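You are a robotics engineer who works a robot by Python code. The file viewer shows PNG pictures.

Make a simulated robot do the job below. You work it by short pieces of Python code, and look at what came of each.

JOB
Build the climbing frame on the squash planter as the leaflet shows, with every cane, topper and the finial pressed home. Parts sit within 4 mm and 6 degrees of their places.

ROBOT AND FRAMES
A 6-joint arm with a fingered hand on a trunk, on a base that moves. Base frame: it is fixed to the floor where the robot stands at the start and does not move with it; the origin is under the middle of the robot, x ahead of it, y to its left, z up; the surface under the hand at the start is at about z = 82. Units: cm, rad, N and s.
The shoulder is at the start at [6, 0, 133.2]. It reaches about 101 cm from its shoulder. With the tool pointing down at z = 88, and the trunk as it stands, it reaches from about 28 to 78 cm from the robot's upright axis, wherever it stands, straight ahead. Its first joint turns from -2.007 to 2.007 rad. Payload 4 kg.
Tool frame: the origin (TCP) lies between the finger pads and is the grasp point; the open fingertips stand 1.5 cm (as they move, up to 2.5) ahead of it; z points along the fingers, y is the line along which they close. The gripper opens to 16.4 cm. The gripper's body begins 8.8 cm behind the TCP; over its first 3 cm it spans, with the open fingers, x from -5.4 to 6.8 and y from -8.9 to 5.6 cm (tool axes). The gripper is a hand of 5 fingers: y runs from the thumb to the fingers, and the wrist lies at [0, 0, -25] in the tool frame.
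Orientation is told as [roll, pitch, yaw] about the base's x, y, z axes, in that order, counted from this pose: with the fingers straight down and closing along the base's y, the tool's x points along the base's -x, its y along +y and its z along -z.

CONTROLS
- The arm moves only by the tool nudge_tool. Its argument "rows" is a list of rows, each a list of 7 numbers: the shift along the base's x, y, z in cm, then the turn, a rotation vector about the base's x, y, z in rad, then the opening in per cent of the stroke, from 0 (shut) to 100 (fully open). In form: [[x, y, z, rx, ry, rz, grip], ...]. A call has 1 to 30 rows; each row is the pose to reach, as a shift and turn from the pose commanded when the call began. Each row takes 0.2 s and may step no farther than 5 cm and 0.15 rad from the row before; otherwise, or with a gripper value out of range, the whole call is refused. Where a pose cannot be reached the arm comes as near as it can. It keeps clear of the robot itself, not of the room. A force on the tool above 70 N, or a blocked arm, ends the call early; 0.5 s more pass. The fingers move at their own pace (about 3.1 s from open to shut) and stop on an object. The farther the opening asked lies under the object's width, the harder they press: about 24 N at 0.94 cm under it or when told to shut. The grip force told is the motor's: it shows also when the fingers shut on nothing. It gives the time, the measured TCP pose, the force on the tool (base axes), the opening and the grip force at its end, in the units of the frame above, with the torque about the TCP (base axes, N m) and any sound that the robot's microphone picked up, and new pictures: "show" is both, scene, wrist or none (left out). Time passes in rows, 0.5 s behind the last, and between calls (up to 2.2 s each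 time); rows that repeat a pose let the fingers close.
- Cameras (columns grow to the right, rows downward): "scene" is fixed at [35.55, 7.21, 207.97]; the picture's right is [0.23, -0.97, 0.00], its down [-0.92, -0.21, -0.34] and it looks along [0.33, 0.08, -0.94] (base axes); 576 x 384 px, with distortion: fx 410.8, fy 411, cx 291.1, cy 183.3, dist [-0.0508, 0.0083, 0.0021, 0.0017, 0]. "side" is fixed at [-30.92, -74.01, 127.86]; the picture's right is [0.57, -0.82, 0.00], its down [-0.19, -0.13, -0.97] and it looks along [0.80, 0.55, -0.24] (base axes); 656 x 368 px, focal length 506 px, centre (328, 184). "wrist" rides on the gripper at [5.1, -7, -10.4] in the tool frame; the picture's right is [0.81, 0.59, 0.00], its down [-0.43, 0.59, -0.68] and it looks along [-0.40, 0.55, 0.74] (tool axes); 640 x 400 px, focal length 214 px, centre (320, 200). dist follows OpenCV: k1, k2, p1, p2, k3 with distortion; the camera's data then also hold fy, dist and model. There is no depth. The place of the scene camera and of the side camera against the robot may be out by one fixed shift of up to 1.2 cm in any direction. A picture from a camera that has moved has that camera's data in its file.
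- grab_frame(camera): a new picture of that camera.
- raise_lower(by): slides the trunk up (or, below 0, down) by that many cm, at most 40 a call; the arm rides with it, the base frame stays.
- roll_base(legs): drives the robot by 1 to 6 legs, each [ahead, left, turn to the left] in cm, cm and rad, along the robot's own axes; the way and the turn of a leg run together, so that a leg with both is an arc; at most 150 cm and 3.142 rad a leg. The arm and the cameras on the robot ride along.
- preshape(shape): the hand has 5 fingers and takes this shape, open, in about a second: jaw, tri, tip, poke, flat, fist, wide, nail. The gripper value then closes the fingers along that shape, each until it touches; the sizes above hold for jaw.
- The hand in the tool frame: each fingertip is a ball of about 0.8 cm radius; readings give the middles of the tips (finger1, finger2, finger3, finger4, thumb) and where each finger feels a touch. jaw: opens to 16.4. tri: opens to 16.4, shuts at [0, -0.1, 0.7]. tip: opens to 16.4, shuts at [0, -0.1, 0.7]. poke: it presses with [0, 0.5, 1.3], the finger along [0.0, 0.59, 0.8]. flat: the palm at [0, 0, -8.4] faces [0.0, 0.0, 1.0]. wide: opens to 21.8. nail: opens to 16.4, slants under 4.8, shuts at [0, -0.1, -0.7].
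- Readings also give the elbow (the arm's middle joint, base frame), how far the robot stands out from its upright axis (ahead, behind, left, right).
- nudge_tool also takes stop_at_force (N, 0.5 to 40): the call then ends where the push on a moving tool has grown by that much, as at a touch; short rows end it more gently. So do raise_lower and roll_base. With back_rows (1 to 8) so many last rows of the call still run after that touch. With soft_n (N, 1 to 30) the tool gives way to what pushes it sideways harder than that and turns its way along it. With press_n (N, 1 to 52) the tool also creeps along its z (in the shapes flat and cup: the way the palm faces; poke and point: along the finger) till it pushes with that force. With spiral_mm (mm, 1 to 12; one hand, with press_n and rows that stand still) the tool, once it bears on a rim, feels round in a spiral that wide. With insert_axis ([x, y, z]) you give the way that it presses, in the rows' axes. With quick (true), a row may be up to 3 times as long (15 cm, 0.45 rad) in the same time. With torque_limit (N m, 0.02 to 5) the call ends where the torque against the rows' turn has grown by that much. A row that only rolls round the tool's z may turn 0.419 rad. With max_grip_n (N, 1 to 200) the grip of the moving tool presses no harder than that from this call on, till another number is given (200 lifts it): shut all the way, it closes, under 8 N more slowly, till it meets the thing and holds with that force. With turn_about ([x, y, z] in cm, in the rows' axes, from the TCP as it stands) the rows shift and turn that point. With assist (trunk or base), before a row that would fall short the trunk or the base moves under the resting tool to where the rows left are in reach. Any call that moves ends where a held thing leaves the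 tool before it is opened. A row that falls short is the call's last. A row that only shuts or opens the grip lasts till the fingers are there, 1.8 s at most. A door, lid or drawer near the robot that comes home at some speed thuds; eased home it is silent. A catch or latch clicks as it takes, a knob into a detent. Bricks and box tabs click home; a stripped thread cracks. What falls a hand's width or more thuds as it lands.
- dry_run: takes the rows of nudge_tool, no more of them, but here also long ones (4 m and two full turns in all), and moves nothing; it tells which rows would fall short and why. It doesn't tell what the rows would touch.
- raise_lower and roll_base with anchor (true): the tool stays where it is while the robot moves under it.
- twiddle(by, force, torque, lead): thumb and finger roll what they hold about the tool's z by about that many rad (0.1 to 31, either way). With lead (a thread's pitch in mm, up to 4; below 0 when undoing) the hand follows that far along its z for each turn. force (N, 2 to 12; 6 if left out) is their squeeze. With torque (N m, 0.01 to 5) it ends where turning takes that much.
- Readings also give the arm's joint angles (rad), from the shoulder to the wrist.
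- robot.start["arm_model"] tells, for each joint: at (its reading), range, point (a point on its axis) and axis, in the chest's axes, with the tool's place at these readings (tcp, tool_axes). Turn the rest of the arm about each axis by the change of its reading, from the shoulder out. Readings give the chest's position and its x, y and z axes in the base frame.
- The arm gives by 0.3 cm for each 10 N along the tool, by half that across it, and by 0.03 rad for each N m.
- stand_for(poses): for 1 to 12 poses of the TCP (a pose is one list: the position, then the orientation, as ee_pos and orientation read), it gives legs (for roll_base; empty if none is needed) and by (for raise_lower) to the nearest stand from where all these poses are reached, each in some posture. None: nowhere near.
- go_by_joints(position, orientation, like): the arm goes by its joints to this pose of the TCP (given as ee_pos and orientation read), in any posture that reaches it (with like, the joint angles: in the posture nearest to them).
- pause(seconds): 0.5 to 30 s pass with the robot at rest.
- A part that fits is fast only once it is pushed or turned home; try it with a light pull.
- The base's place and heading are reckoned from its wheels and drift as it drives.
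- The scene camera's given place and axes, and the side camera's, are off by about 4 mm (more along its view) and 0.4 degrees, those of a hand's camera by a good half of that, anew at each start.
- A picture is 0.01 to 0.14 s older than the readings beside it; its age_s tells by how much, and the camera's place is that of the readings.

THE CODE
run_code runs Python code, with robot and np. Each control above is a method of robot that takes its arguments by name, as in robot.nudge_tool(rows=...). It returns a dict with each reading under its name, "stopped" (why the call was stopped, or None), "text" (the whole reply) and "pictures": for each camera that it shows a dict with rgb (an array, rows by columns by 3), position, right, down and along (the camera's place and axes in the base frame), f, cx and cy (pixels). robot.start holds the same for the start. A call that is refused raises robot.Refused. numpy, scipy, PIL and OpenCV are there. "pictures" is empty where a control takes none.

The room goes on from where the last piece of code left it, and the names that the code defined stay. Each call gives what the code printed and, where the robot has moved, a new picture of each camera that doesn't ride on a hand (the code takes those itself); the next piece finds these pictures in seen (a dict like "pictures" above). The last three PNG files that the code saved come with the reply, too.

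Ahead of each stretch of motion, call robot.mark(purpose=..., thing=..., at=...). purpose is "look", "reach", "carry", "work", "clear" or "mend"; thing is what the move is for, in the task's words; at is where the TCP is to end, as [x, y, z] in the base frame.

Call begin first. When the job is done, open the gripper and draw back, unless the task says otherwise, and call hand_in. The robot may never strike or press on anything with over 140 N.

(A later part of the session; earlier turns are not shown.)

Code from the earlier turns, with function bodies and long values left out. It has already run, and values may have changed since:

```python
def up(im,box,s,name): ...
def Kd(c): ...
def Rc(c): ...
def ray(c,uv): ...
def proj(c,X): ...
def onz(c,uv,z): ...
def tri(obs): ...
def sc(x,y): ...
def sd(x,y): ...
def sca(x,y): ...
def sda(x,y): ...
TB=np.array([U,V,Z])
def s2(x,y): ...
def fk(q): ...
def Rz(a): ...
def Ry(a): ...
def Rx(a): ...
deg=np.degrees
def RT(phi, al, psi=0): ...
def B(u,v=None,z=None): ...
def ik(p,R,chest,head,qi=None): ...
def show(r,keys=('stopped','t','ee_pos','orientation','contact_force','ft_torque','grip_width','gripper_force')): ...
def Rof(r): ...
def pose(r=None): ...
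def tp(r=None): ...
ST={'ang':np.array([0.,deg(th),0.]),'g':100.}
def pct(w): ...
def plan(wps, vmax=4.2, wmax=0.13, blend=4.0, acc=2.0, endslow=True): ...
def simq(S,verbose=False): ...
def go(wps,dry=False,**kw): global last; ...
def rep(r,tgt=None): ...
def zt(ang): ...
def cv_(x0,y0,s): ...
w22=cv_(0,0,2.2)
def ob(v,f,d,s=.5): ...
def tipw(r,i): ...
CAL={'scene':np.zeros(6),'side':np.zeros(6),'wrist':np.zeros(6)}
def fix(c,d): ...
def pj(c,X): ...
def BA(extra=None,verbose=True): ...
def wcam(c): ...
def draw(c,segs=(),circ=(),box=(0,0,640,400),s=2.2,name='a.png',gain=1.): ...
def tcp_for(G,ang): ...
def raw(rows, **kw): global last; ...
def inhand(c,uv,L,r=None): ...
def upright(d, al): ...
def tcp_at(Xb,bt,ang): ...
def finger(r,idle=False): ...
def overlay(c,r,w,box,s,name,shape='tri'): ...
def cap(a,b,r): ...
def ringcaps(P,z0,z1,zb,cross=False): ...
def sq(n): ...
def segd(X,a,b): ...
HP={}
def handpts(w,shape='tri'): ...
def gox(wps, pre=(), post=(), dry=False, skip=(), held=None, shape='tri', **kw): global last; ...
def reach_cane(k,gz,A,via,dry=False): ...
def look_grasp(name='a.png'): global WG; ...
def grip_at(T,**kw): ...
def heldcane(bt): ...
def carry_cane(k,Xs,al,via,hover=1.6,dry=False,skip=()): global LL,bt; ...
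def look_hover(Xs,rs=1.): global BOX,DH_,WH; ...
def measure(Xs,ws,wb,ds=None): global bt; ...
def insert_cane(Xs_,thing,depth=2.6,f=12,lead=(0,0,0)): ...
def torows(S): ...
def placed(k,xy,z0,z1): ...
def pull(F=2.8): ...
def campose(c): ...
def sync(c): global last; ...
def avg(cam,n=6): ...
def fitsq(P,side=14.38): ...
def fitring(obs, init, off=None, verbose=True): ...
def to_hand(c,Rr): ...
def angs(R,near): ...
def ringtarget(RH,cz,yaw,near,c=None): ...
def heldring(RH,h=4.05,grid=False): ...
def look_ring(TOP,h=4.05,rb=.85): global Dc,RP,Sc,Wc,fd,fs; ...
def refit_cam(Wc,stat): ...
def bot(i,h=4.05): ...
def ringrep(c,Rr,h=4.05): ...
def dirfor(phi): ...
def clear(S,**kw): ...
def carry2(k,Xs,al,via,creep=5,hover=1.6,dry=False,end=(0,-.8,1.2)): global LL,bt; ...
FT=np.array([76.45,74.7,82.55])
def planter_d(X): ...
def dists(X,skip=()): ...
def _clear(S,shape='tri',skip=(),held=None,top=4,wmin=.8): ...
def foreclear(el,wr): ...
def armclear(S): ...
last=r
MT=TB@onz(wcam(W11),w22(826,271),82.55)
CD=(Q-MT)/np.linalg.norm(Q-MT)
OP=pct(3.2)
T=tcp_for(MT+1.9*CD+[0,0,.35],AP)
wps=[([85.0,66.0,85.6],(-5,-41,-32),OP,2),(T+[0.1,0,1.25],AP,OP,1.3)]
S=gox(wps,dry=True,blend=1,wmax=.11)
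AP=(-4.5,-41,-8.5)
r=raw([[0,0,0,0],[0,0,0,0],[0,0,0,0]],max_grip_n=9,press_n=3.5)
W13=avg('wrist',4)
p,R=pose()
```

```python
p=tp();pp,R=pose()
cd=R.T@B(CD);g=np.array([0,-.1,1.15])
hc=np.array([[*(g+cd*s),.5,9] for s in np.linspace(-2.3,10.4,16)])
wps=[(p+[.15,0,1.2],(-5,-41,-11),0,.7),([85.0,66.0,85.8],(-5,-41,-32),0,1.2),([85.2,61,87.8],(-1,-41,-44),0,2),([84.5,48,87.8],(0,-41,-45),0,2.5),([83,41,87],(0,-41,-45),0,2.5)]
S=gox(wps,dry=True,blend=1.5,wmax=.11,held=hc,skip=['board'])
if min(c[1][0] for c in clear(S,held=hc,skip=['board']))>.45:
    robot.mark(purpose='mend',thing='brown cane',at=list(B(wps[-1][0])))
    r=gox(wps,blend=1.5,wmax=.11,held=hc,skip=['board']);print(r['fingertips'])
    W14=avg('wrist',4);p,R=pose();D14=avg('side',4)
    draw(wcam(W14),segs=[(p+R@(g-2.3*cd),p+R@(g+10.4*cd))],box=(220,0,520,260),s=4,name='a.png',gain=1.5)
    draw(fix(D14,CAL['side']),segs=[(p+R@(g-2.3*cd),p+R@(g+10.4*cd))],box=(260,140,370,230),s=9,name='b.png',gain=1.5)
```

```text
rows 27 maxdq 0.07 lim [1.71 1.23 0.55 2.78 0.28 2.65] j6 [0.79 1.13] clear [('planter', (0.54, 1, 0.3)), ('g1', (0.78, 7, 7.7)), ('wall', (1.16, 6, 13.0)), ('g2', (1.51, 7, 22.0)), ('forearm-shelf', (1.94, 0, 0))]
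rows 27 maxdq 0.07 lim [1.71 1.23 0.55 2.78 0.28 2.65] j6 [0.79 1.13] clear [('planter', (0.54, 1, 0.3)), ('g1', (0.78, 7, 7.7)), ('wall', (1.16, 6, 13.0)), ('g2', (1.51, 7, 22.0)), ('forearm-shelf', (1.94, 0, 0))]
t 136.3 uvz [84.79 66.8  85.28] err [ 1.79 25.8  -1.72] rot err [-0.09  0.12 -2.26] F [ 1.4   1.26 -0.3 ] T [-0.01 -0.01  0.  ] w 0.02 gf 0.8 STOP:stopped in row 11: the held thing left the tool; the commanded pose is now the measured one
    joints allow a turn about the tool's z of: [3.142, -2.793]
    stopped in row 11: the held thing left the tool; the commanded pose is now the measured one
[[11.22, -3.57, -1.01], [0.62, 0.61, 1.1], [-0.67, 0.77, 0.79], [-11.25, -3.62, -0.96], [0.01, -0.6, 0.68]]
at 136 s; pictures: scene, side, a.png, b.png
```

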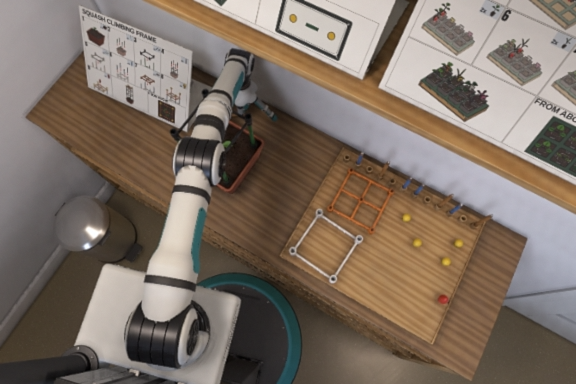

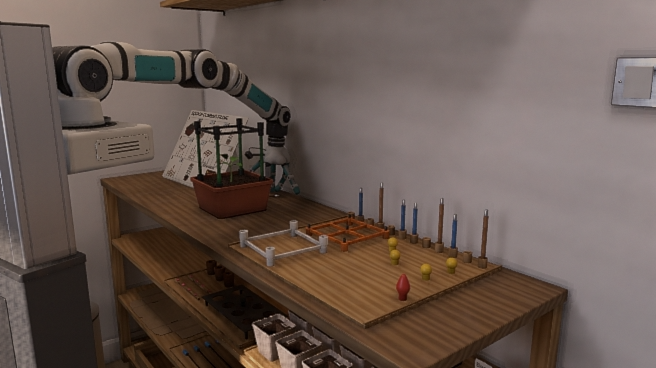

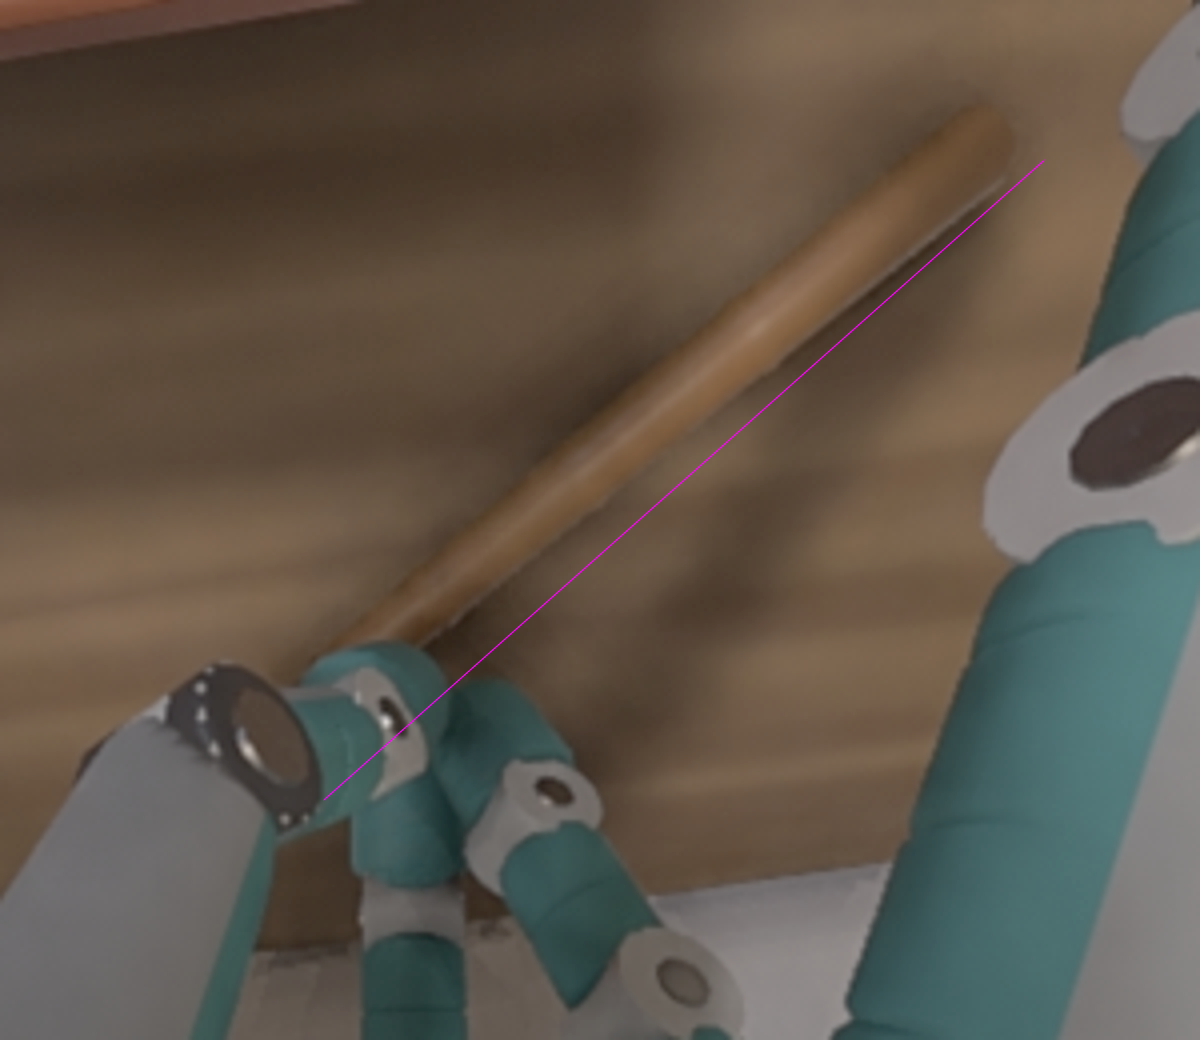

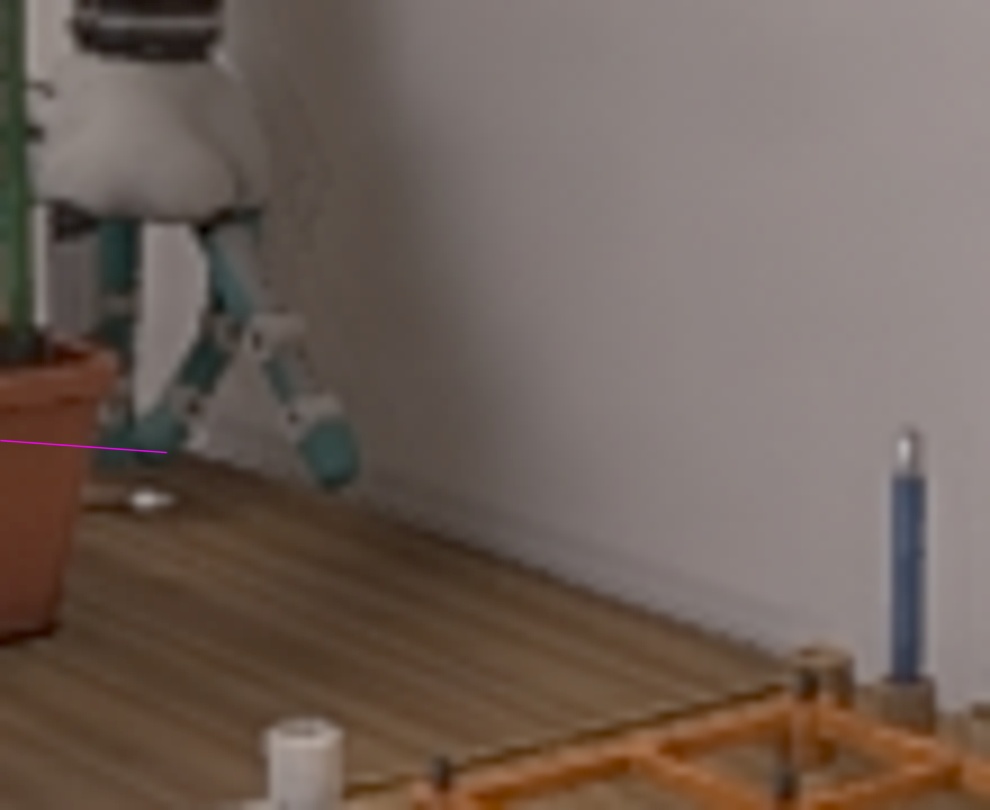

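```python
ST['ang']=np.array(angs(pose()[1],(-5,-41,-25)));print(ST['ang'])
W14=avg('wrist',4);c44=cv_(220,0,4)
FT=TB@onz(wcam(W14),c44(992,138),82.55);Q=TB@onz(wcam(W14),c44(400,625),82.55);CD=(FT-Q)/np.linalg.norm(FT-Q);MT=FT-12.5*CD
print(FT,Q,MT,deg(np.arctan2(CD[1],CD[0])),(pj(fix(D14,CAL['side']),B(MT))-[260,140]+.5)*9)
_hp=handpts
def handpts(w,shape='tri'):
    h=_hp(w,'tri' if shape=='nail' else shape)
    h=h[h[:,4]!=7]
    if shape=='nail':
        m=np.isin(h[:,4],(2,3,5));h[m,2]-=1.35*np.clip((h[m,2]+5)/5.6,0,1)
        k=np.hypot(h[m,0],h[m,1]);f=1+.7*np.clip(1-abs(h[m,2]+4)/4,0,1)/k;h[m,0]*=f;h[m,1]*=f
    return np.vstack([h,[5.66,-7.77,-11.4,1.35,7],[4.9,-6.7,-13.3,.6,7]])
HP.clear()
yaw0=deg(np.arctan2(CD[1],CD[0]))-180
for s in (1.6,2.5,4):
    for dy in (0,6,-8):
        for tilt in ((0,0),(3,yaw0-90)):
            A=(tilt[0],tilt[1],yaw0+dy-tilt[1]);T=MT+s*CD+[0,0,-.35]
            print(s,dy,tilt[0],clear(np.r_[T,A,pct(2.4)],shape='nail',skip=['board'],top=3),foreclear(*simq([np.r_[T,A,0]])[2][0][1:]))
draw(wcam(W14),segs=[(B(MT),B(FT))],name='a.png',gain=1.5)
```

```text
[ -5.   -41.05 -22.05]
[78.37 75.55 82.55] [83.79 66.83 82.55] [84.97 64.93 82.55] 121.88459005986225 [144.82 498.16]
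1.6 0 0 [('g1', (-0.02, 7, 0.0)), ('planter', (0.35, 7, 0.0)), ('wall', (1.3, 3, 0.0))] ('k', 0.45)
1.6 0 3 [('g1', (-0.02, 7, 0.0)), ('planter', (0.74, 7, 0.0)), ('wall', (1.12, 3, 0.0))] ('k', 0.17)
1.6 6 0 [('planter', (0.35, 7, 0.0)), ('g1', (0.92, 7, 0.0)), ('wall', (1.29, 3, 0.0))] ('k', 0.45)
1.6 6 3 [('planter', (0.77, 7, 0.0)), ('g1', (0.81, 7, 0.0)), ('wall', (1.11, 3, 0.0))] ('k', 0.17)
1.6 -8 0 [('g1', (-0.87, 7, 0.0)), ('planter', (0.35, 7, 0.0)), ('wall', (1.42, 3, 0.0))] ('k', 0.45)
1.6 -8 3 [('g1', (-0.42, 7, 0.0)), ('planter', (0.7, 7, 0.0)), ('wall', (1.24, 3, 0.0))] ('k', 0.17)
2.5 0 0 [('g1', (-0.9, 7, 0.0)), ('planter', (0.35, 7, 0.0)), ('wall', (1.78, 3, 0.0))] ('k', 0.29)
2.5 0 3 [('g1', (-0.89, 7, 0.0)), ('planter', (0.74, 7, 0.0)), ('wall', (1.59, 3, 0.0))] ('k', 0.07)
2.5 6 0 [('g1', (0.08, 7, 0.0)), ('planter', (0.35, 7, 0.0)), ('wall', (1.76, 3, 0.0))] ('k', 0.29)
2.5 6 3 [('g1', (-0.09, 7, 0.0)), ('planter', (0.77, 7, 0.0)), ('wall', (1.58, 3, 0.0))] ('k', 0.07)
2.5 -8 0 [('g1', (-1.25, 7, 0.0)), ('planter', (0.35, 7, 0.0)), ('wall', (1.9, 3, 0.0))] ('k', 0.29)
2.5 -8 3 [('g1', (-0.65, 7, 0.0)), ('planter', (0.7, 7, 0.0)), ('wall', (1.72, 3, 0.0))] ('k', 0.07)
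4 0 0 [('g1', (-1.19, 7, 0.0)), ('planter', (0.35, 7, 0.0)), ('wall', (2.57, 3, 0.0))] ('k', -0.48)
4 0 3 [('g1', (-1.17, 7, 0.0)), ('planter', (0.74, 7, 0.0)), ('wall', (2.39, 3, 0.0))] ('k', -0.62)
4 6 0 [('g1', (-0.99, 7, 0.0)), ('planter', (0.35, 7, 0.0)), ('wall', (2.55, 3, 0.0))] ('k', -0.48)
4 6 3 [('g1', (-1.52, 7, 0.0)), ('planter', (0.77, 7, 0.0)), ('wall', (2.37, 3, 0.0))] ('k', -0.62)
4 -8 0 [('g1', (-0.13, 7, 0.0)), ('planter', (0.35, 7, 0.0)), ('leaflet', (2.16, 1, 0.0))] ('k', -0.48)
4 -8 3 [('g1', (0.16, 7, 0.0)), ('planter', (0.7, 7, 0.0)), ('leaflet', (2.17, 1, 0.0))] ('k', -0.62)
at 136 s; pictures: a.png
```

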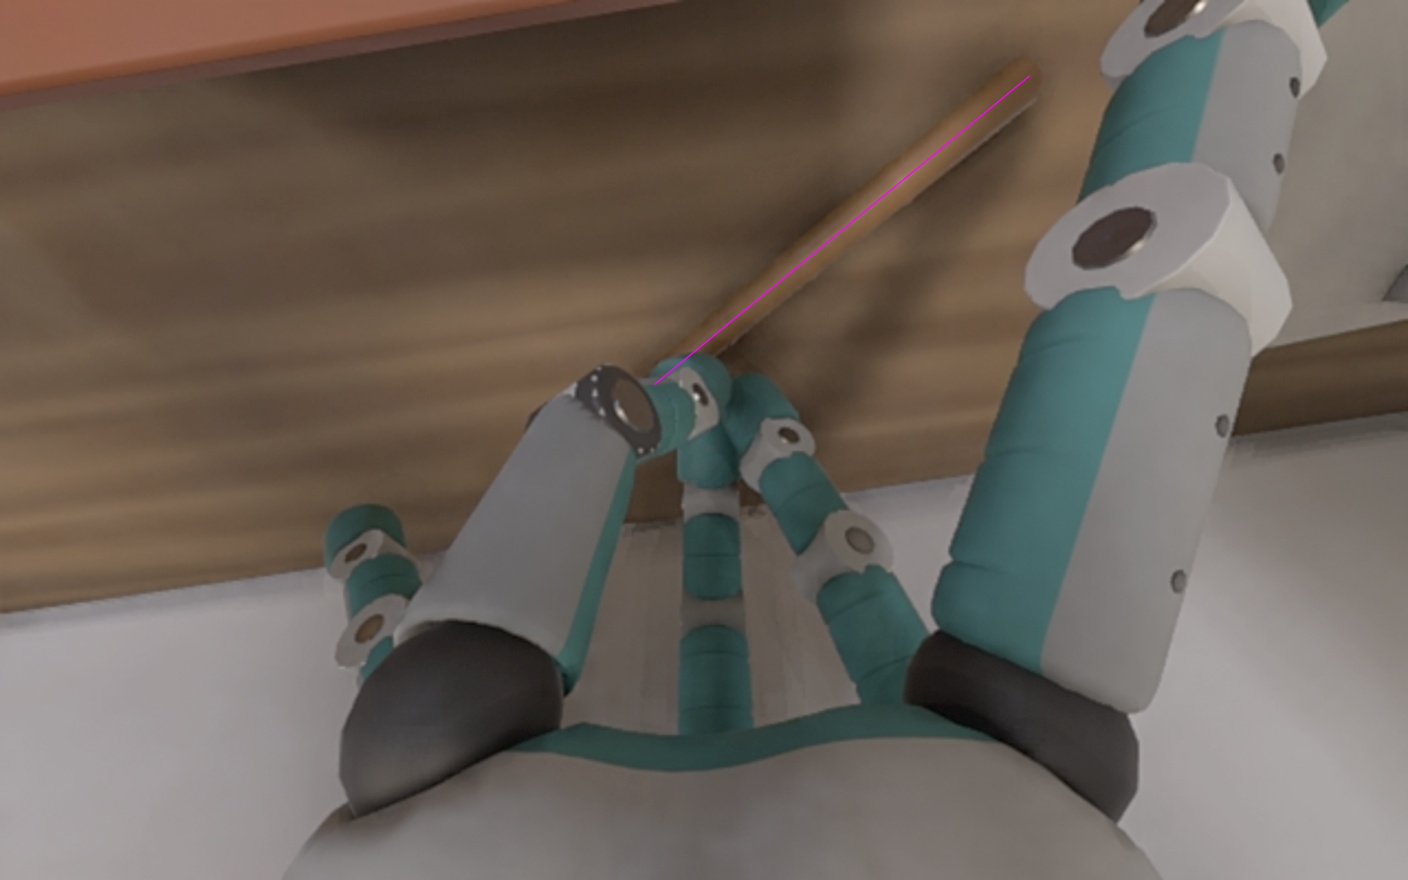

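```python
ch=np.array(last['chest position'])
for cz in (125,131):
  for u,tl in ((85,0),(85.5,-2.5)):
    out=[]
    for v in (66,62,58,55,52,48,44):
        A=(tl,180,-86-180) if False else (tl,0,-86)
        q,e,pts=ik(B(u,v,83.7),RT(*A),np.r_[ch[:2],cz],0);out.append(foreclear(TB@pts[3],TB@pts[5])[1])
    print(cz,u,tl,out,clear(np.r_[u,58,83.7,A,0],skip=['board'],top=3))
# real forearm radius from the side picture
Dc=fix(D14,CAL['side']);q=np.array(last['joint angles']);_,_,pts=fk(q);pts=pts+ch
el,wr=pts[3],pts[5];segs=[(el,wr)]
ax=(wr-el)/np.linalg.norm(wr-el);n=np.cross(ax,(wr-Dc['position']));n/=np.linalg.norm(n)
segs+=[(el+n*rr,wr+n*rr) for rr in (4,-4)]
draw(Dc,segs=segs,box=(180,40,320,170),s=8,name='b.png',gain=1.5)
```

```text
125 85 0 [1.82, 1.9, 1.03, 1.31, 2.46, 3.5, 3.5] [('planter', (1.9, 7, 0.0)), ('wall', (2.11, 6, 0.0)), ('g1', (4.49, 7, 0.0))]
125 85.5 -2.5 [1.39, 1.48, 1.07, 1.61, 1.91, 1.91, 1.91] [('wall', (1.12, 6, 0.0)), ('planter', (2.52, 7, 0.0)), ('g1', (5.03, 7, 0.0))]
131 85 0 [1.62, 1.99, 1.25, 1.54, 2.68, 3.5, 3.5] [('planter', (1.9, 7, 0.0)), ('wall', (2.11, 6, 0.0)), ('g1', (4.49, 7, 0.0))]
131 85.5 -2.5 [0.49, 1.17, 1.12, 1.75, 1.91, 1.91, 1.91] [('wall', (1.12, 6, 0.0)), ('planter', (2.52, 7, 0.0)), ('g1', (5.03, 7, 0.0))]
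at 136 s; pictures: b.png
```

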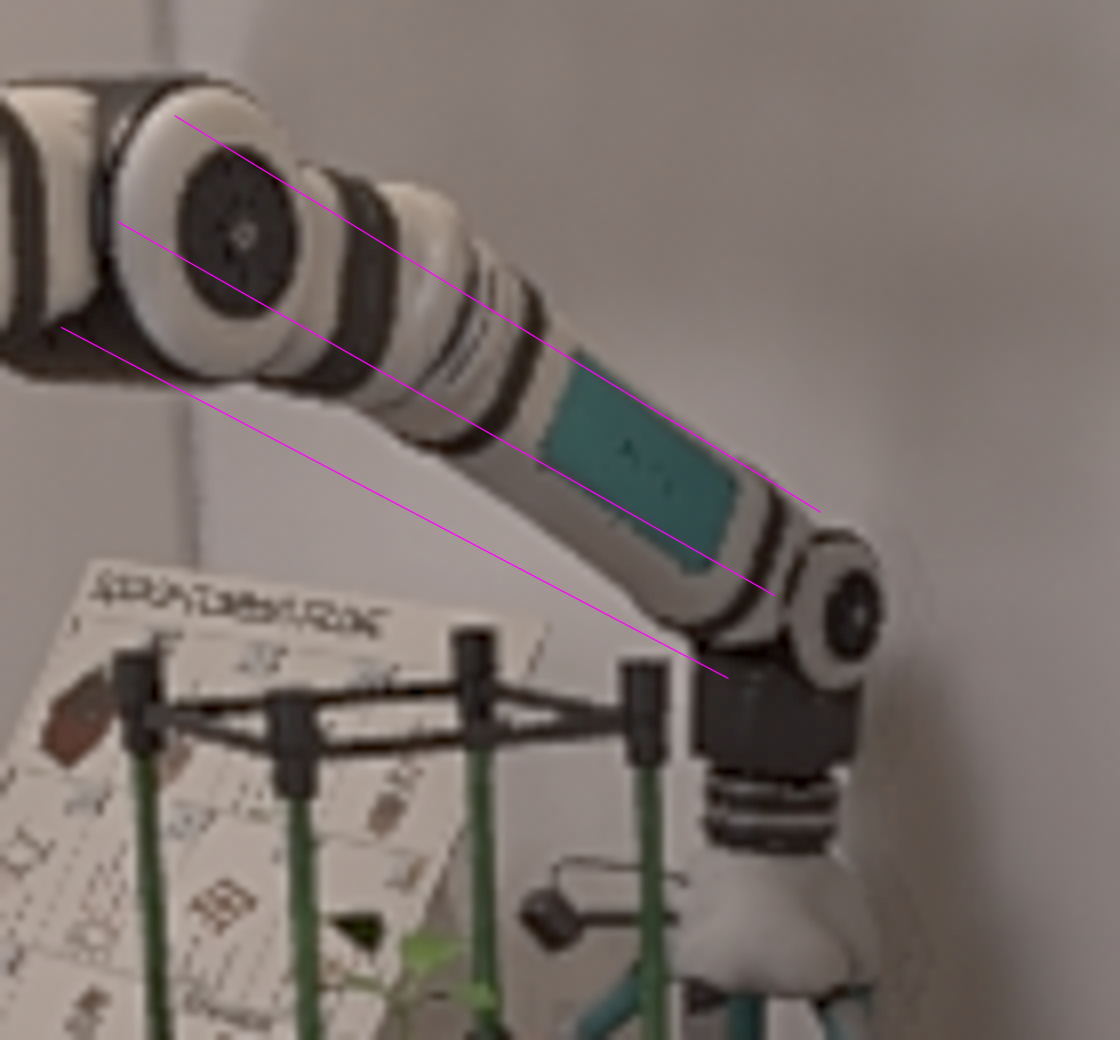

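```python
AP=(-4.5,-41,-13);OP=pct(3.0)
T=tcp_for(MT+1.8*CD+[0,0,.45],AP);print(T,clear(np.r_[T,AP,OP],top=4))
wps=[(T+[0,0,1.2],AP,OP,1.)]
S=gox(wps,dry=True)
assert min(c[1][0] for c in clear(S))>.3
robot.mark(purpose='mend',thing='brown cane',at=list(B(T)))
r=gox(wps)
W15=avg('wrist',2)
draw(wcam(W15),segs=[(B(MT),B(FT))],circ=[(B(*(tp()+.7*zt(AP))[:2],82.55),.5)],box=(220,0,520,260),s=3,name='a.png',gain=1.5)
print(r['fingertips'])
```

```text
[84.06 66.43 83.7 ] [('board', (-0.04, 3, 0.0)), ('planter', (0.48, 1, 0.0)), ('g1', (1.28, 7, 0.0)), ('wall', (1.57, 3, 0.0))]
rows 6 maxdq 0.03 lim [1.86 1.26 0.59 2.78 0.29 2.72] j6 [1.07 1.12] clear [('planter', (-0.1, 1, 5.0)), ('g1', (0.66, 7, 0.0)), ('board', (0.93, 4, 3.3)), ('wall', (1.36, 6, 0.0)), ('forearm-shelf', (2.15, 0, 0))]
Traceback (most recent call last):
  File "code64", line 6, in <module>
    assert min(c[1][0] for c in clear(S))>.3
           ^^^^^^^^^^^^^^^^^^^^^^^^^^^^^^^^^
AssertionError
at 136 s; pictures: none, as the robot has not moved
```

```python
for s in (1.5,1.8):
 for tl in ((-4.5,-41),(-5,-15)):
  for yw in (-57,-60,-63):
    A=(tl[0],tl[1],yw-tl[1]);T=tcp_for(MT+s*CD+[0,0,.45],A)
    print(s,tl,yw,_clear(np.array([np.r_[T+[0,0,1.1],A,OP],np.r_[T,A,OP]]),skip=['board'],top=3))
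```

```text
1.5 (-4.5, -41) -57 [('planter', (0.33, 1, 0.0)), ('g1', (1.14, 7, 1.0)), ('wall', (1.41, 3, 0.0))]
1.5 (-4.5, -41) -60 [('g1', (0.74, 7, 0.0)), ('planter', (0.77, 1, 0.0)), ('wall', (1.44, 3, 1.0))]
1.5 (-4.5, -41) -63 [('g1', (0.41, 7, 1.0)), ('planter', (1.22, 1, 0.0)), ('wall', (1.48, 3, 1.0))]
1.5 (-5, -15) -57 [('planter', (0.5, 1, 0.0)), ('g1', (1.03, 7, 1.0)), ('wall', (1.31, 3, 1.0))]
1.5 (-5, -15) -60 [('g1', (0.69, 7, 1.0)), ('planter', (0.96, 1, 0.0)), ('wall', (1.33, 3, 0.0))]
1.5 (-5, -15) -63 [('g1', (0.43, 7, 0.0)), ('wall', (1.37, 3, 0.0)), ('planter', (1.42, 1, 0.0))]
1.8 (-4.5, -41) -57 [('planter', (0.34, 1, 0.0)), ('g1', (0.84, 7, 1.0)), ('wall', (1.57, 3, 0.0))]
1.8 (-4.5, -41) -60 [('g1', (0.44, 7, 0.0)), ('planter', (0.79, 1, 0.0)), ('wall', (1.6, 3, 1.0))]
1.8 (-4.5, -41) -63 [('g1', (0.12, 7, 1.0)), ('planter', (1.24, 1, 0.0)), ('wall', (1.64, 3, 1.0))]
1.8 (-5, -15) -57 [('planter', (0.55, 1, 0.0)), ('g1', (0.73, 7, 1.0)), ('wall', (1.47, 3, 1.0))]
1.8 (-5, -15) -60 [('g1', (0.4, 7, 1.0)), ('planter', (1.0, 1, 0.0)), ('wall', (1.49, 3, 1.0))]
1.8 (-5, -15) -63 [('g1', (0.16, 7, 0.0)), ('planter', (1.45, 1, 0.0)), ('wall', (1.53, 3, 1.0))]
at 136 s; pictures: none, as the robot has not moved
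```

```python
AP=(-4.8,-36,-23.5)
T=tcp_for(MT+1.55*CD+[0,0,.45],AP)
robot.mark(purpose='mend',thing='brown cane',at=list(B(T)))
r=gox([(T+[0,0,1.2],AP,OP,1.)],post=[OP])
d=T-tp()
r=raw([[d[0],d[1],-.4*i,OP] for i in (1,2)]+[[d[0],d[1],-.8-.25*i,OP] for i in range(1,5)],stop_at_force=3)
print(r['fingertips'])
W15=avg('wrist',2)
draw(wcam(W15),segs=[(B(MT),B(FT))],circ=[(B(*(tp()+.7*zt(AP))[:2],82.55),.5)],box=(220,0,520,260),s=3,name='a.png',gain=1.5)
```

```text
rows 4 maxdq 0.03 lim [1.87 1.27 0.59 2.78 0.3  2.81] j6 [1.09 1.12] clear [('g1', (0.65, 7, 0.0)), ('planter', (0.69, 1, 2.0)), ('board', (0.98, 4, 1.0)), ('wall', (1.41, 6, 0.0)), ('forearm-shelf', (2.19, 0, 0))]
t 137.6 uvz [84.16 66.17 84.88] err [-0.03 -0.05 -0.02] rot err [ 0.18 -0.45  0.15] F [-0.32  0.01  0.6 ] T [-0.01 -0.01  0.03] w 2.79 gf 0.0 
    joints allow a turn about the tool's z of: [3.142, -2.793]
t 139.2 uvz [84.33 66.24 83.69]  rot err [ 0.06 -0.19  0.06] F [ 0.34 -0.42  0.6 ] T [-0.04 -0.    0.02] w 2.98 gf 0.1 STOP:stopped in row 6: the force on the tool changed by as much as was asked; the commanded pose now lies on the row's line, as far along as the tool got
    touch: [-, -, [-1.75, 1.35, 1.64], -, -]
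    joints allow a turn about the tool's z of: [3.142, -2.793]
    stopped in row 6: the force on the tool changed by as much as was asked; the commanded pose now lies on the row's line, as far along as the tool got
[[11.31, -3.75, -1.07], [1.34, 1.81, 0.67], [-1.36, 1.8, 0.67], [-11.3, -3.66, -1.06], [0.04, -2.28, 0.71]]
at 139 s; pictures: scene, side, a.png
```

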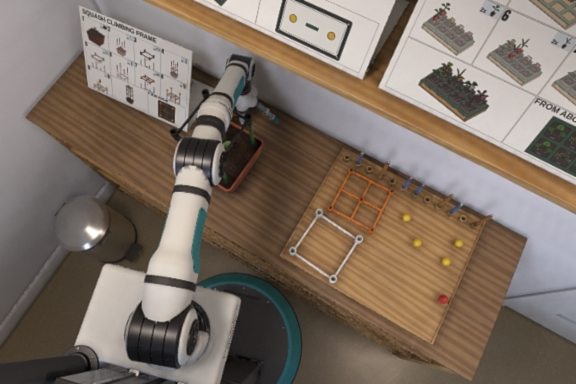

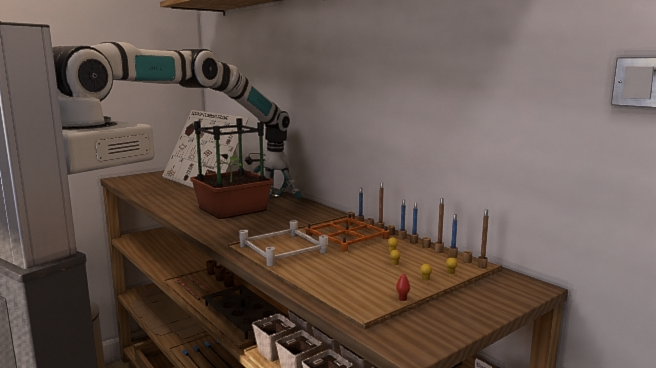

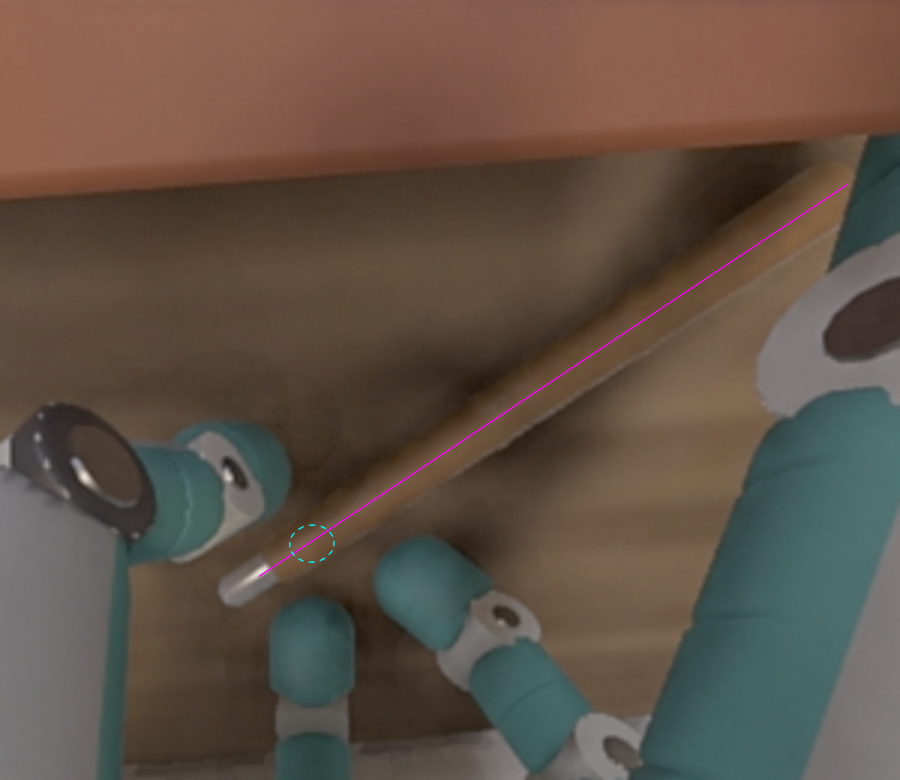

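```python
r=raw([[0,0,0,0],[0,0,0,0]],max_grip_n=5,press_n=2.5)
p=tp();z=p[2]
hc=np.array([[*(np.array([0,-.1,1.15])+np.array([1,0,0])*s),.5,9] for s in np.linspace(-2.3,10.6,16)])
wps=[([85.3,62.5,z],(-3,-36,-28),0,1.2),([85.2,57,z],(0,-36,-44),0,1.8),([84.5,50,z],(0,-36,-42),0,1.8),([83,45.3,z],(0,-36,-34),0,1.8)]
S=gox(wps,dry=True,blend=2,wmax=.13,held=hc,skip=['board'])
if min(c[1][0] for c in clear(S,held=hc,skip=['board']))>.45 and r['gripper_force']>2.5:
    robot.mark(purpose='mend',thing='brown cane',at=list(B(wps[-1][0])))
    r=gox(wps,blend=2,wmax=.13,held=hc,skip=['board'],press_n=1.5);print(r['fingertips'])
    W14=avg('wrist',4)
    draw(wcam(W14),name='a.png',gain=1.5)
```

```text
t 141.1 uvz [84.32 66.26 83.66]  rot err [ 0.06 -0.19  0.06] F [ 0.31 -1.37  1.  ] T [-0.01  0.02  0.  ] w 0.61 gf 5.0 
    mean force: [0.0, 0.29, 2.17]
    touch: [-, [0.41, 0.48, 0.83], [-0.53, 0.59, 0.82], -, [0.02, -0.74, 1.0]]
    joints allow a turn about the tool's z of: [3.142, -2.793]
rows 15 maxdq 0.07 lim [1.77 1.26 0.63 2.78 0.33 2.76] j6 [0.76 1.08] clear [('planter', (0.14, 1, 14.0)), ('g2', (0.6, 7, 11.0)), ('forearm-shelf', (1.03, 0, 0)), ('wall', (1.46, 3, 3.0)), ('g1', (1.62, 7, 0.0))]
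at 141 s; pictures: scene, side
```

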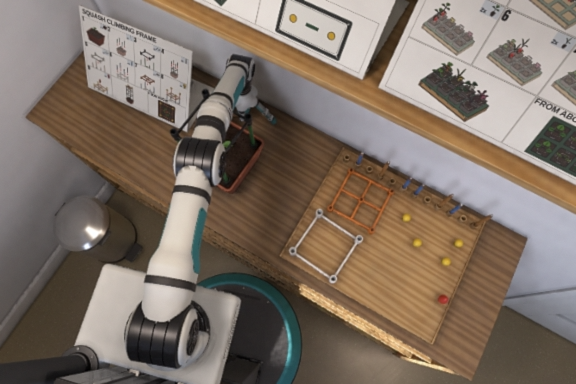

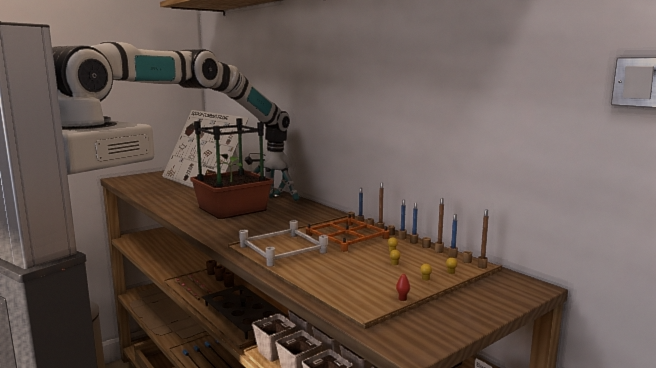

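```python
wps=[([85.3,62.5,z],(-3,-36,-28),0,1.2),([85.2,57,z],(0,-36,-45),0,1.8),([85.1,49,z],(0,-36,-44),0,1.8),([84.2,45.0,z],(0,-36,-39),0,1.8)]
S=gox(wps,dry=True,blend=2,wmax=.13,held=hc,skip=['board'])
if min(c[1][0] for c in clear(S,held=hc,skip=['board']))>.8:
    robot.mark(purpose='mend',thing='brown cane',at=list(B(wps[-1][0])))
    r=gox(wps,blend=2,wmax=.13,held=hc,skip=['board'],press_n=1.5);print(r['fingertips'])
    W14=avg('wrist',4)
    draw(wcam(W14),name='a.png',gain=1.5)
```

```text
rows 15 maxdq 0.06 lim [1.77 1.26 0.63 2.78 0.33 2.81] j6 [0.8  1.08] clear [('forearm-shelf', (1.04, 0, 0)), ('planter', (1.27, 1, 2.0)), ('g2', (1.44, 7, 11.0)), ('wall', (1.46, 3, 3.0)), ('g1', (1.64, 7, 0.0))]
rows 15 maxdq 0.06 lim [1.77 1.26 0.63 2.78 0.33 2.81] j6 [0.8  1.08] clear [('forearm-shelf', (1.04, 0, 0)), ('planter', (1.27, 1, 2.0)), ('g2', (1.44, 7, 11.0)), ('wall', (1.46, 3, 3.0)), ('g1', (1.64, 7, 0.0))]
t 144.6 uvz [84.03 44.93 83.74] err [-0.17 -0.07  0.08] rot err [-0.18 -0.22 -0.09] F [ 0.5  -0.27  2.4 ] T [-0.    0.01  0.  ] w 0.65 gf 5.0 
    touch: [-, [0.35, 0.63, 0.82], [-0.39, 0.65, 0.86], -, [0.02, -0.58, 1.06]]
    joints allow a turn about the tool's z of: [3.142, -2.793]
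[[9.34, -3.04, 0.29], [0.56, 0.91, 0.68], [-0.68, 0.87, 0.55], [-9.32, -3.02, 0.27], [-0.02, -1.09, 0.69]]
at 145 s; pictures: scene, side, a.png
```

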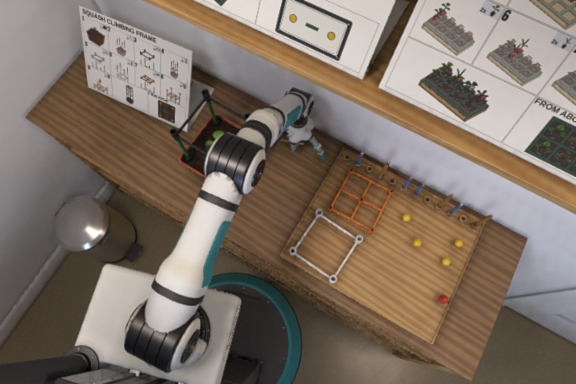

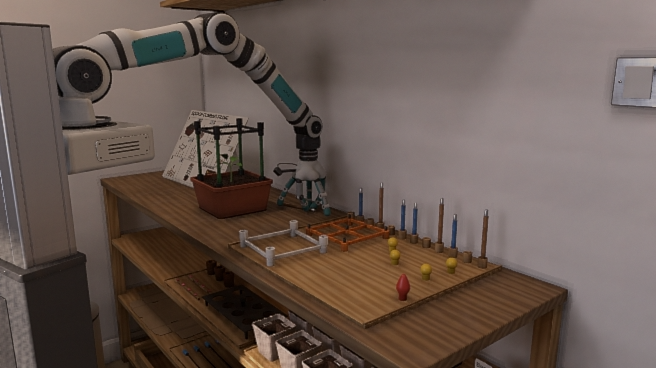

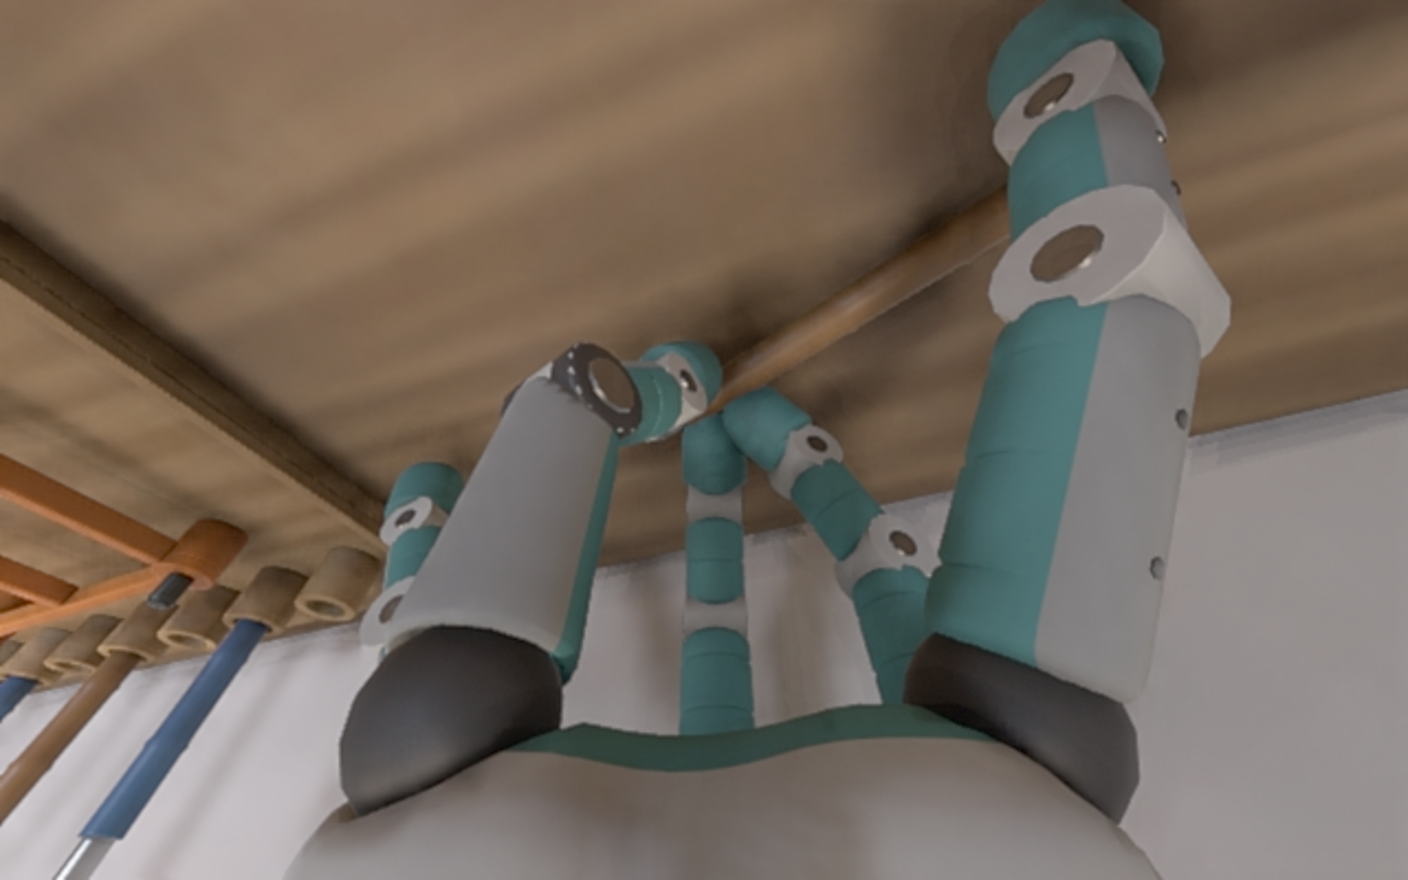

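```python
z=tp()[2]
wps=[([82.8,43.6,z],(0,-36,-22),0,1.5),([79.5,43,z],(0,-36,6),0,1.5)]
S=gox(wps,dry=True,blend=2,wmax=.13,held=hc,skip=['board'])
print(clear(np.r_[79.5,43,86,0,-36,6,100],top=4))
```

```text
rows 18 maxdq 0.05 lim [1.74 1.41 1.12 2.86 0.63 2.03] j6 [0.67 0.79] clear [('planter', (-0.09, 1, 3.7)), ('wall', (3.08, 3, 0.0)), ('g2', (4.41, 1, 3.7)), ('forearm-shelf', (4.6, 0, 0)), ('o', (6.26, 4, 4.0))]
[('planter', (2.39, 2, 0.0)), ('board', (2.4, 2, 0.0)), ('wall', (3.88, 3, 0.0)), ('g2', (5.28, 2, 0.0))]
at 145 s; pictures: none, as the robot has not moved
```

```python
wps=[([83.2,43.0,z],(0,-36,-22),0,1.5),([79.5,43,z],(0,-36,6),0,1.5)]
robot.mark(purpose='mend',thing='brown cane',at=list(B(wps[-1][0])))
r=gox(wps,blend=1.5,wmax=.13,vmax=3,held=hc,skip=['board'],press_n=1.5)
if not r['stopped']:
    r=raw([[0,0,0,pct(2.6)],[0,0,1,pct(2.6)],[0,0,2.2,pct(2.6)]])
    r=robot.preshape(shape='nail');last=r;ST['g']=100.;rep(r);print(r['fingertips'])
W14=avg('wrist',4)
draw(wcam(W14),name='a.png',gain=1.5)
```

```text
rows 13 maxdq 0.07 lim [1.74 1.41 1.12 2.86 0.63 2.03] j6 [0.67 0.79] clear [('planter', (0.35, 1, 2.0)), ('wall', (3.05, 3, 0.0)), ('forearm-shelf', (4.59, 0, 0)), ('g2', (4.71, 1, 1.7)), ('o', (5.91, 4, 3.0))]
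t 147.6 uvz [79.6  43.04 83.82] err [0.1  0.04 0.09] rot err [-0.24  0.25 -0.11] F [0.61 0.39 2.9 ] T [-0.01  0.04  0.  ] w 0.58 gf 4.9 
    touch: [-, [0.27, 0.57, 0.83], -, -, [0.01, -0.46, 0.92]]
    joints allow a turn about the tool's z of: [3.84, -1.92]
t 150.3 uvz [79.51 42.95 85.86]  rot err [-0.15  0.33 -0.11] F [-0.02  0.41  0.2 ] T [0.01 0.03 0.03] w 2.63 gf 0.1 
    joints allow a turn about the tool's z of: [3.84, -1.92]
t 151.2 uvz [79.52 42.96 85.87]  rot err [-0.15  0.33 -0.11] F [0.13 0.25 0.4 ] T [-0.01  0.03  0.02] w 15.43 gf 0.1 
[[11.32, -3.71, -1.05], [5.04, 7.08, 0.81], [-5.01, 7.08, 0.77], [-11.17, -3.76, -0.99], [0.0, -8.93, 0.68]]
at 151 s; pictures: scene, side, a.png
```

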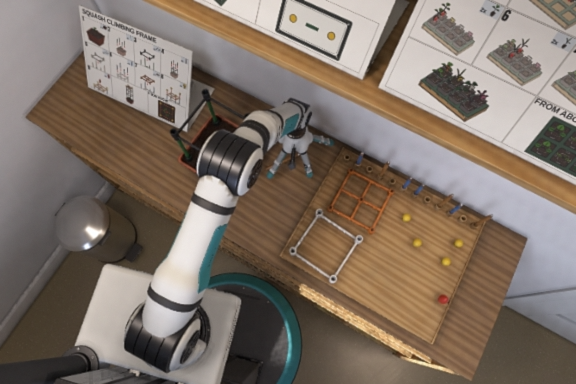

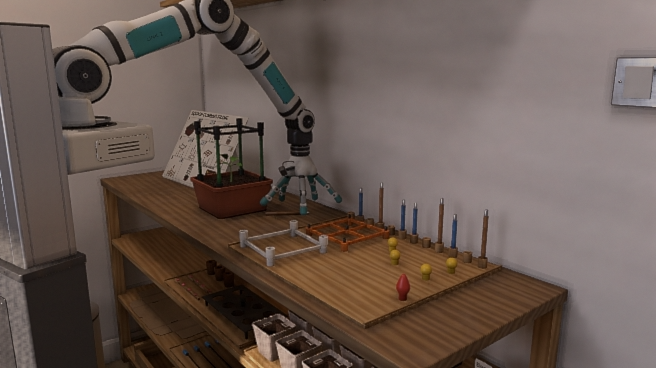

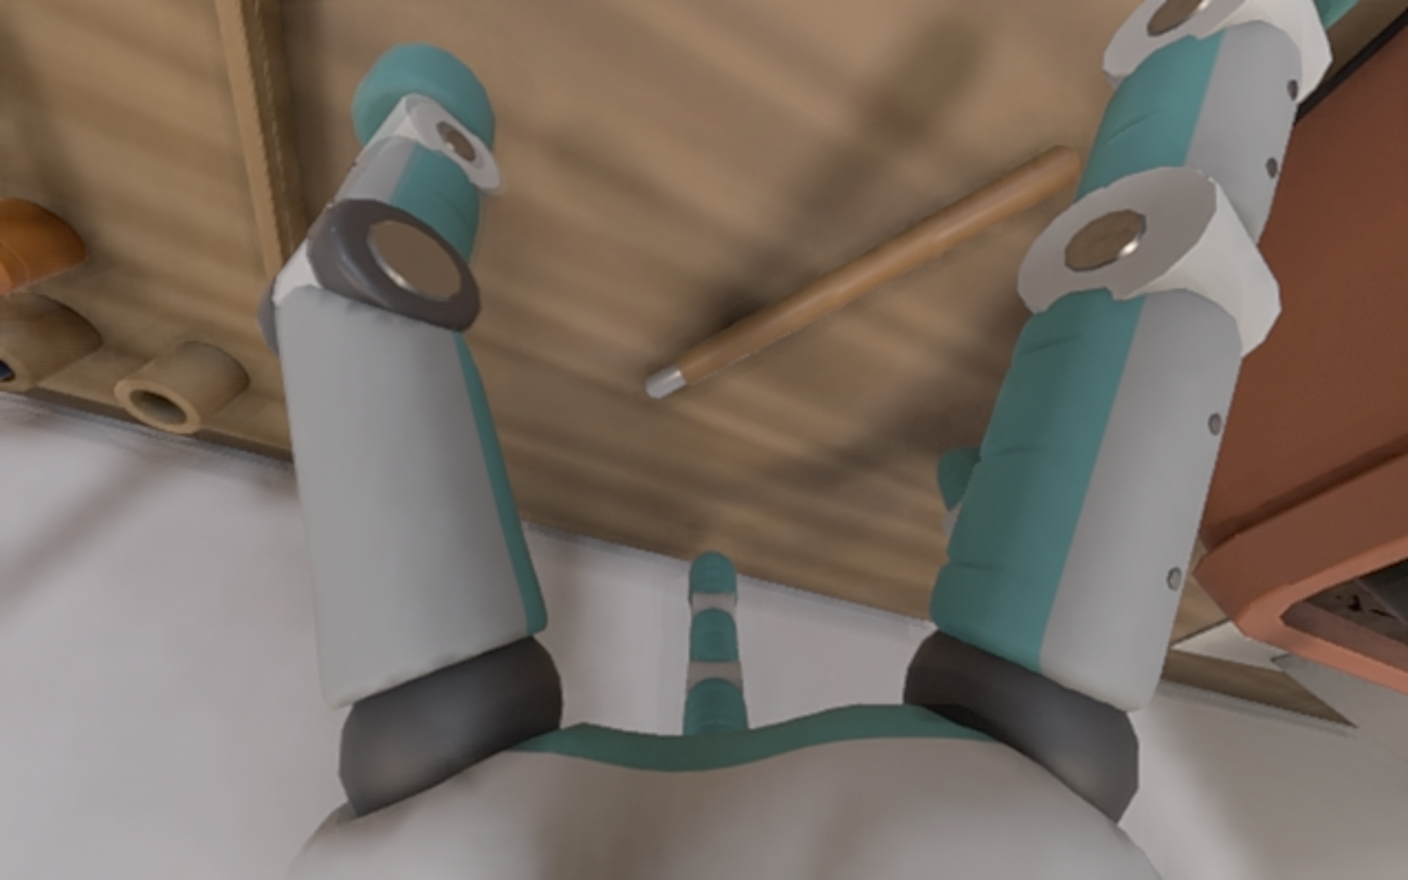

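```python
MT=TB@onz(wcam(W14),w22(665,382),82.55);FT=TB@onz(wcam(W14),w22(1072,167),82.55);CD=(FT-MT)/np.linalg.norm(FT-MT)
yaw0=deg(np.arctan2(CD[1],CD[0]))-180;print(MT,FT,np.linalg.norm(FT-MT),yaw0)
AP=(0,-36,yaw0+36);OP=pct(2.2)
T=MT+2.4*CD;T[2]=84.6
print(clear(np.r_[T[:2],82.2,AP,OP],shape='nail',top=4))
robot.mark(purpose='mend',thing='brown cane',at=list(B(T-[0,0,2])))
r=gox([(T+[0,0,.4],AP,OP,.4)],post=[OP],shape='nail');print(r['fingertips'])
W15=avg('wrist',4);D15=avg('side',4)
draw(wcam(W15),segs=[(B(MT),B(FT))],circ=[(B(*tp()[:2],82.55),.5)],box=(200,50,520,330),s=3.6,name='a.png',gain=1.5)
draw(fix(D15,CAL['side']),box=(255,150,355,230),s=10,name='b.png',gain=1.5)
```

```text
[81.1  41.87 82.55] [70.55 49.12 82.55] 12.800508721810003 -34.49394043866445
[('board', (-1.27, 1, 0.0)), ('planter', (3.83, 6, 0.0)), ('wall', (5.35, 4, 0.0)), ('g2', (6.67, 6, 0.0))]
rows 8 maxdq 0.01 lim [1.75 1.35 1.15 2.86 0.72 2.04] j6 [0.67 0.7 ] clear [('board', (1.53, 1, 6.0)), ('planter', (2.07, 2, 0.0)), ('wall', (4.19, 3, 0.0)), ('g2', (4.86, 2, 0.0)), ('forearm-shelf', (7.19, 0, 0))]
t 153.5 uvz [79.13 43.37 84.9 ] err [ 0.    0.13 -0.1 ] rot err [-0.13 -0.03  0.32] F [-0.07 -0.12 -0.7 ] T [-0.02  0.    0.03] w 5.45 gf 0.1 
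    joints allow a turn about the tool's z of: [3.84, -2.094]
[[11.32, -3.71, -1.05], [1.79, 2.52, -0.67], [-1.78, 2.43, -0.81], [-11.3, -3.71, -1.07], [-0.02, -4.07, 0.35]]
at 154 s; pictures: scene, side, a.png, b.png
```

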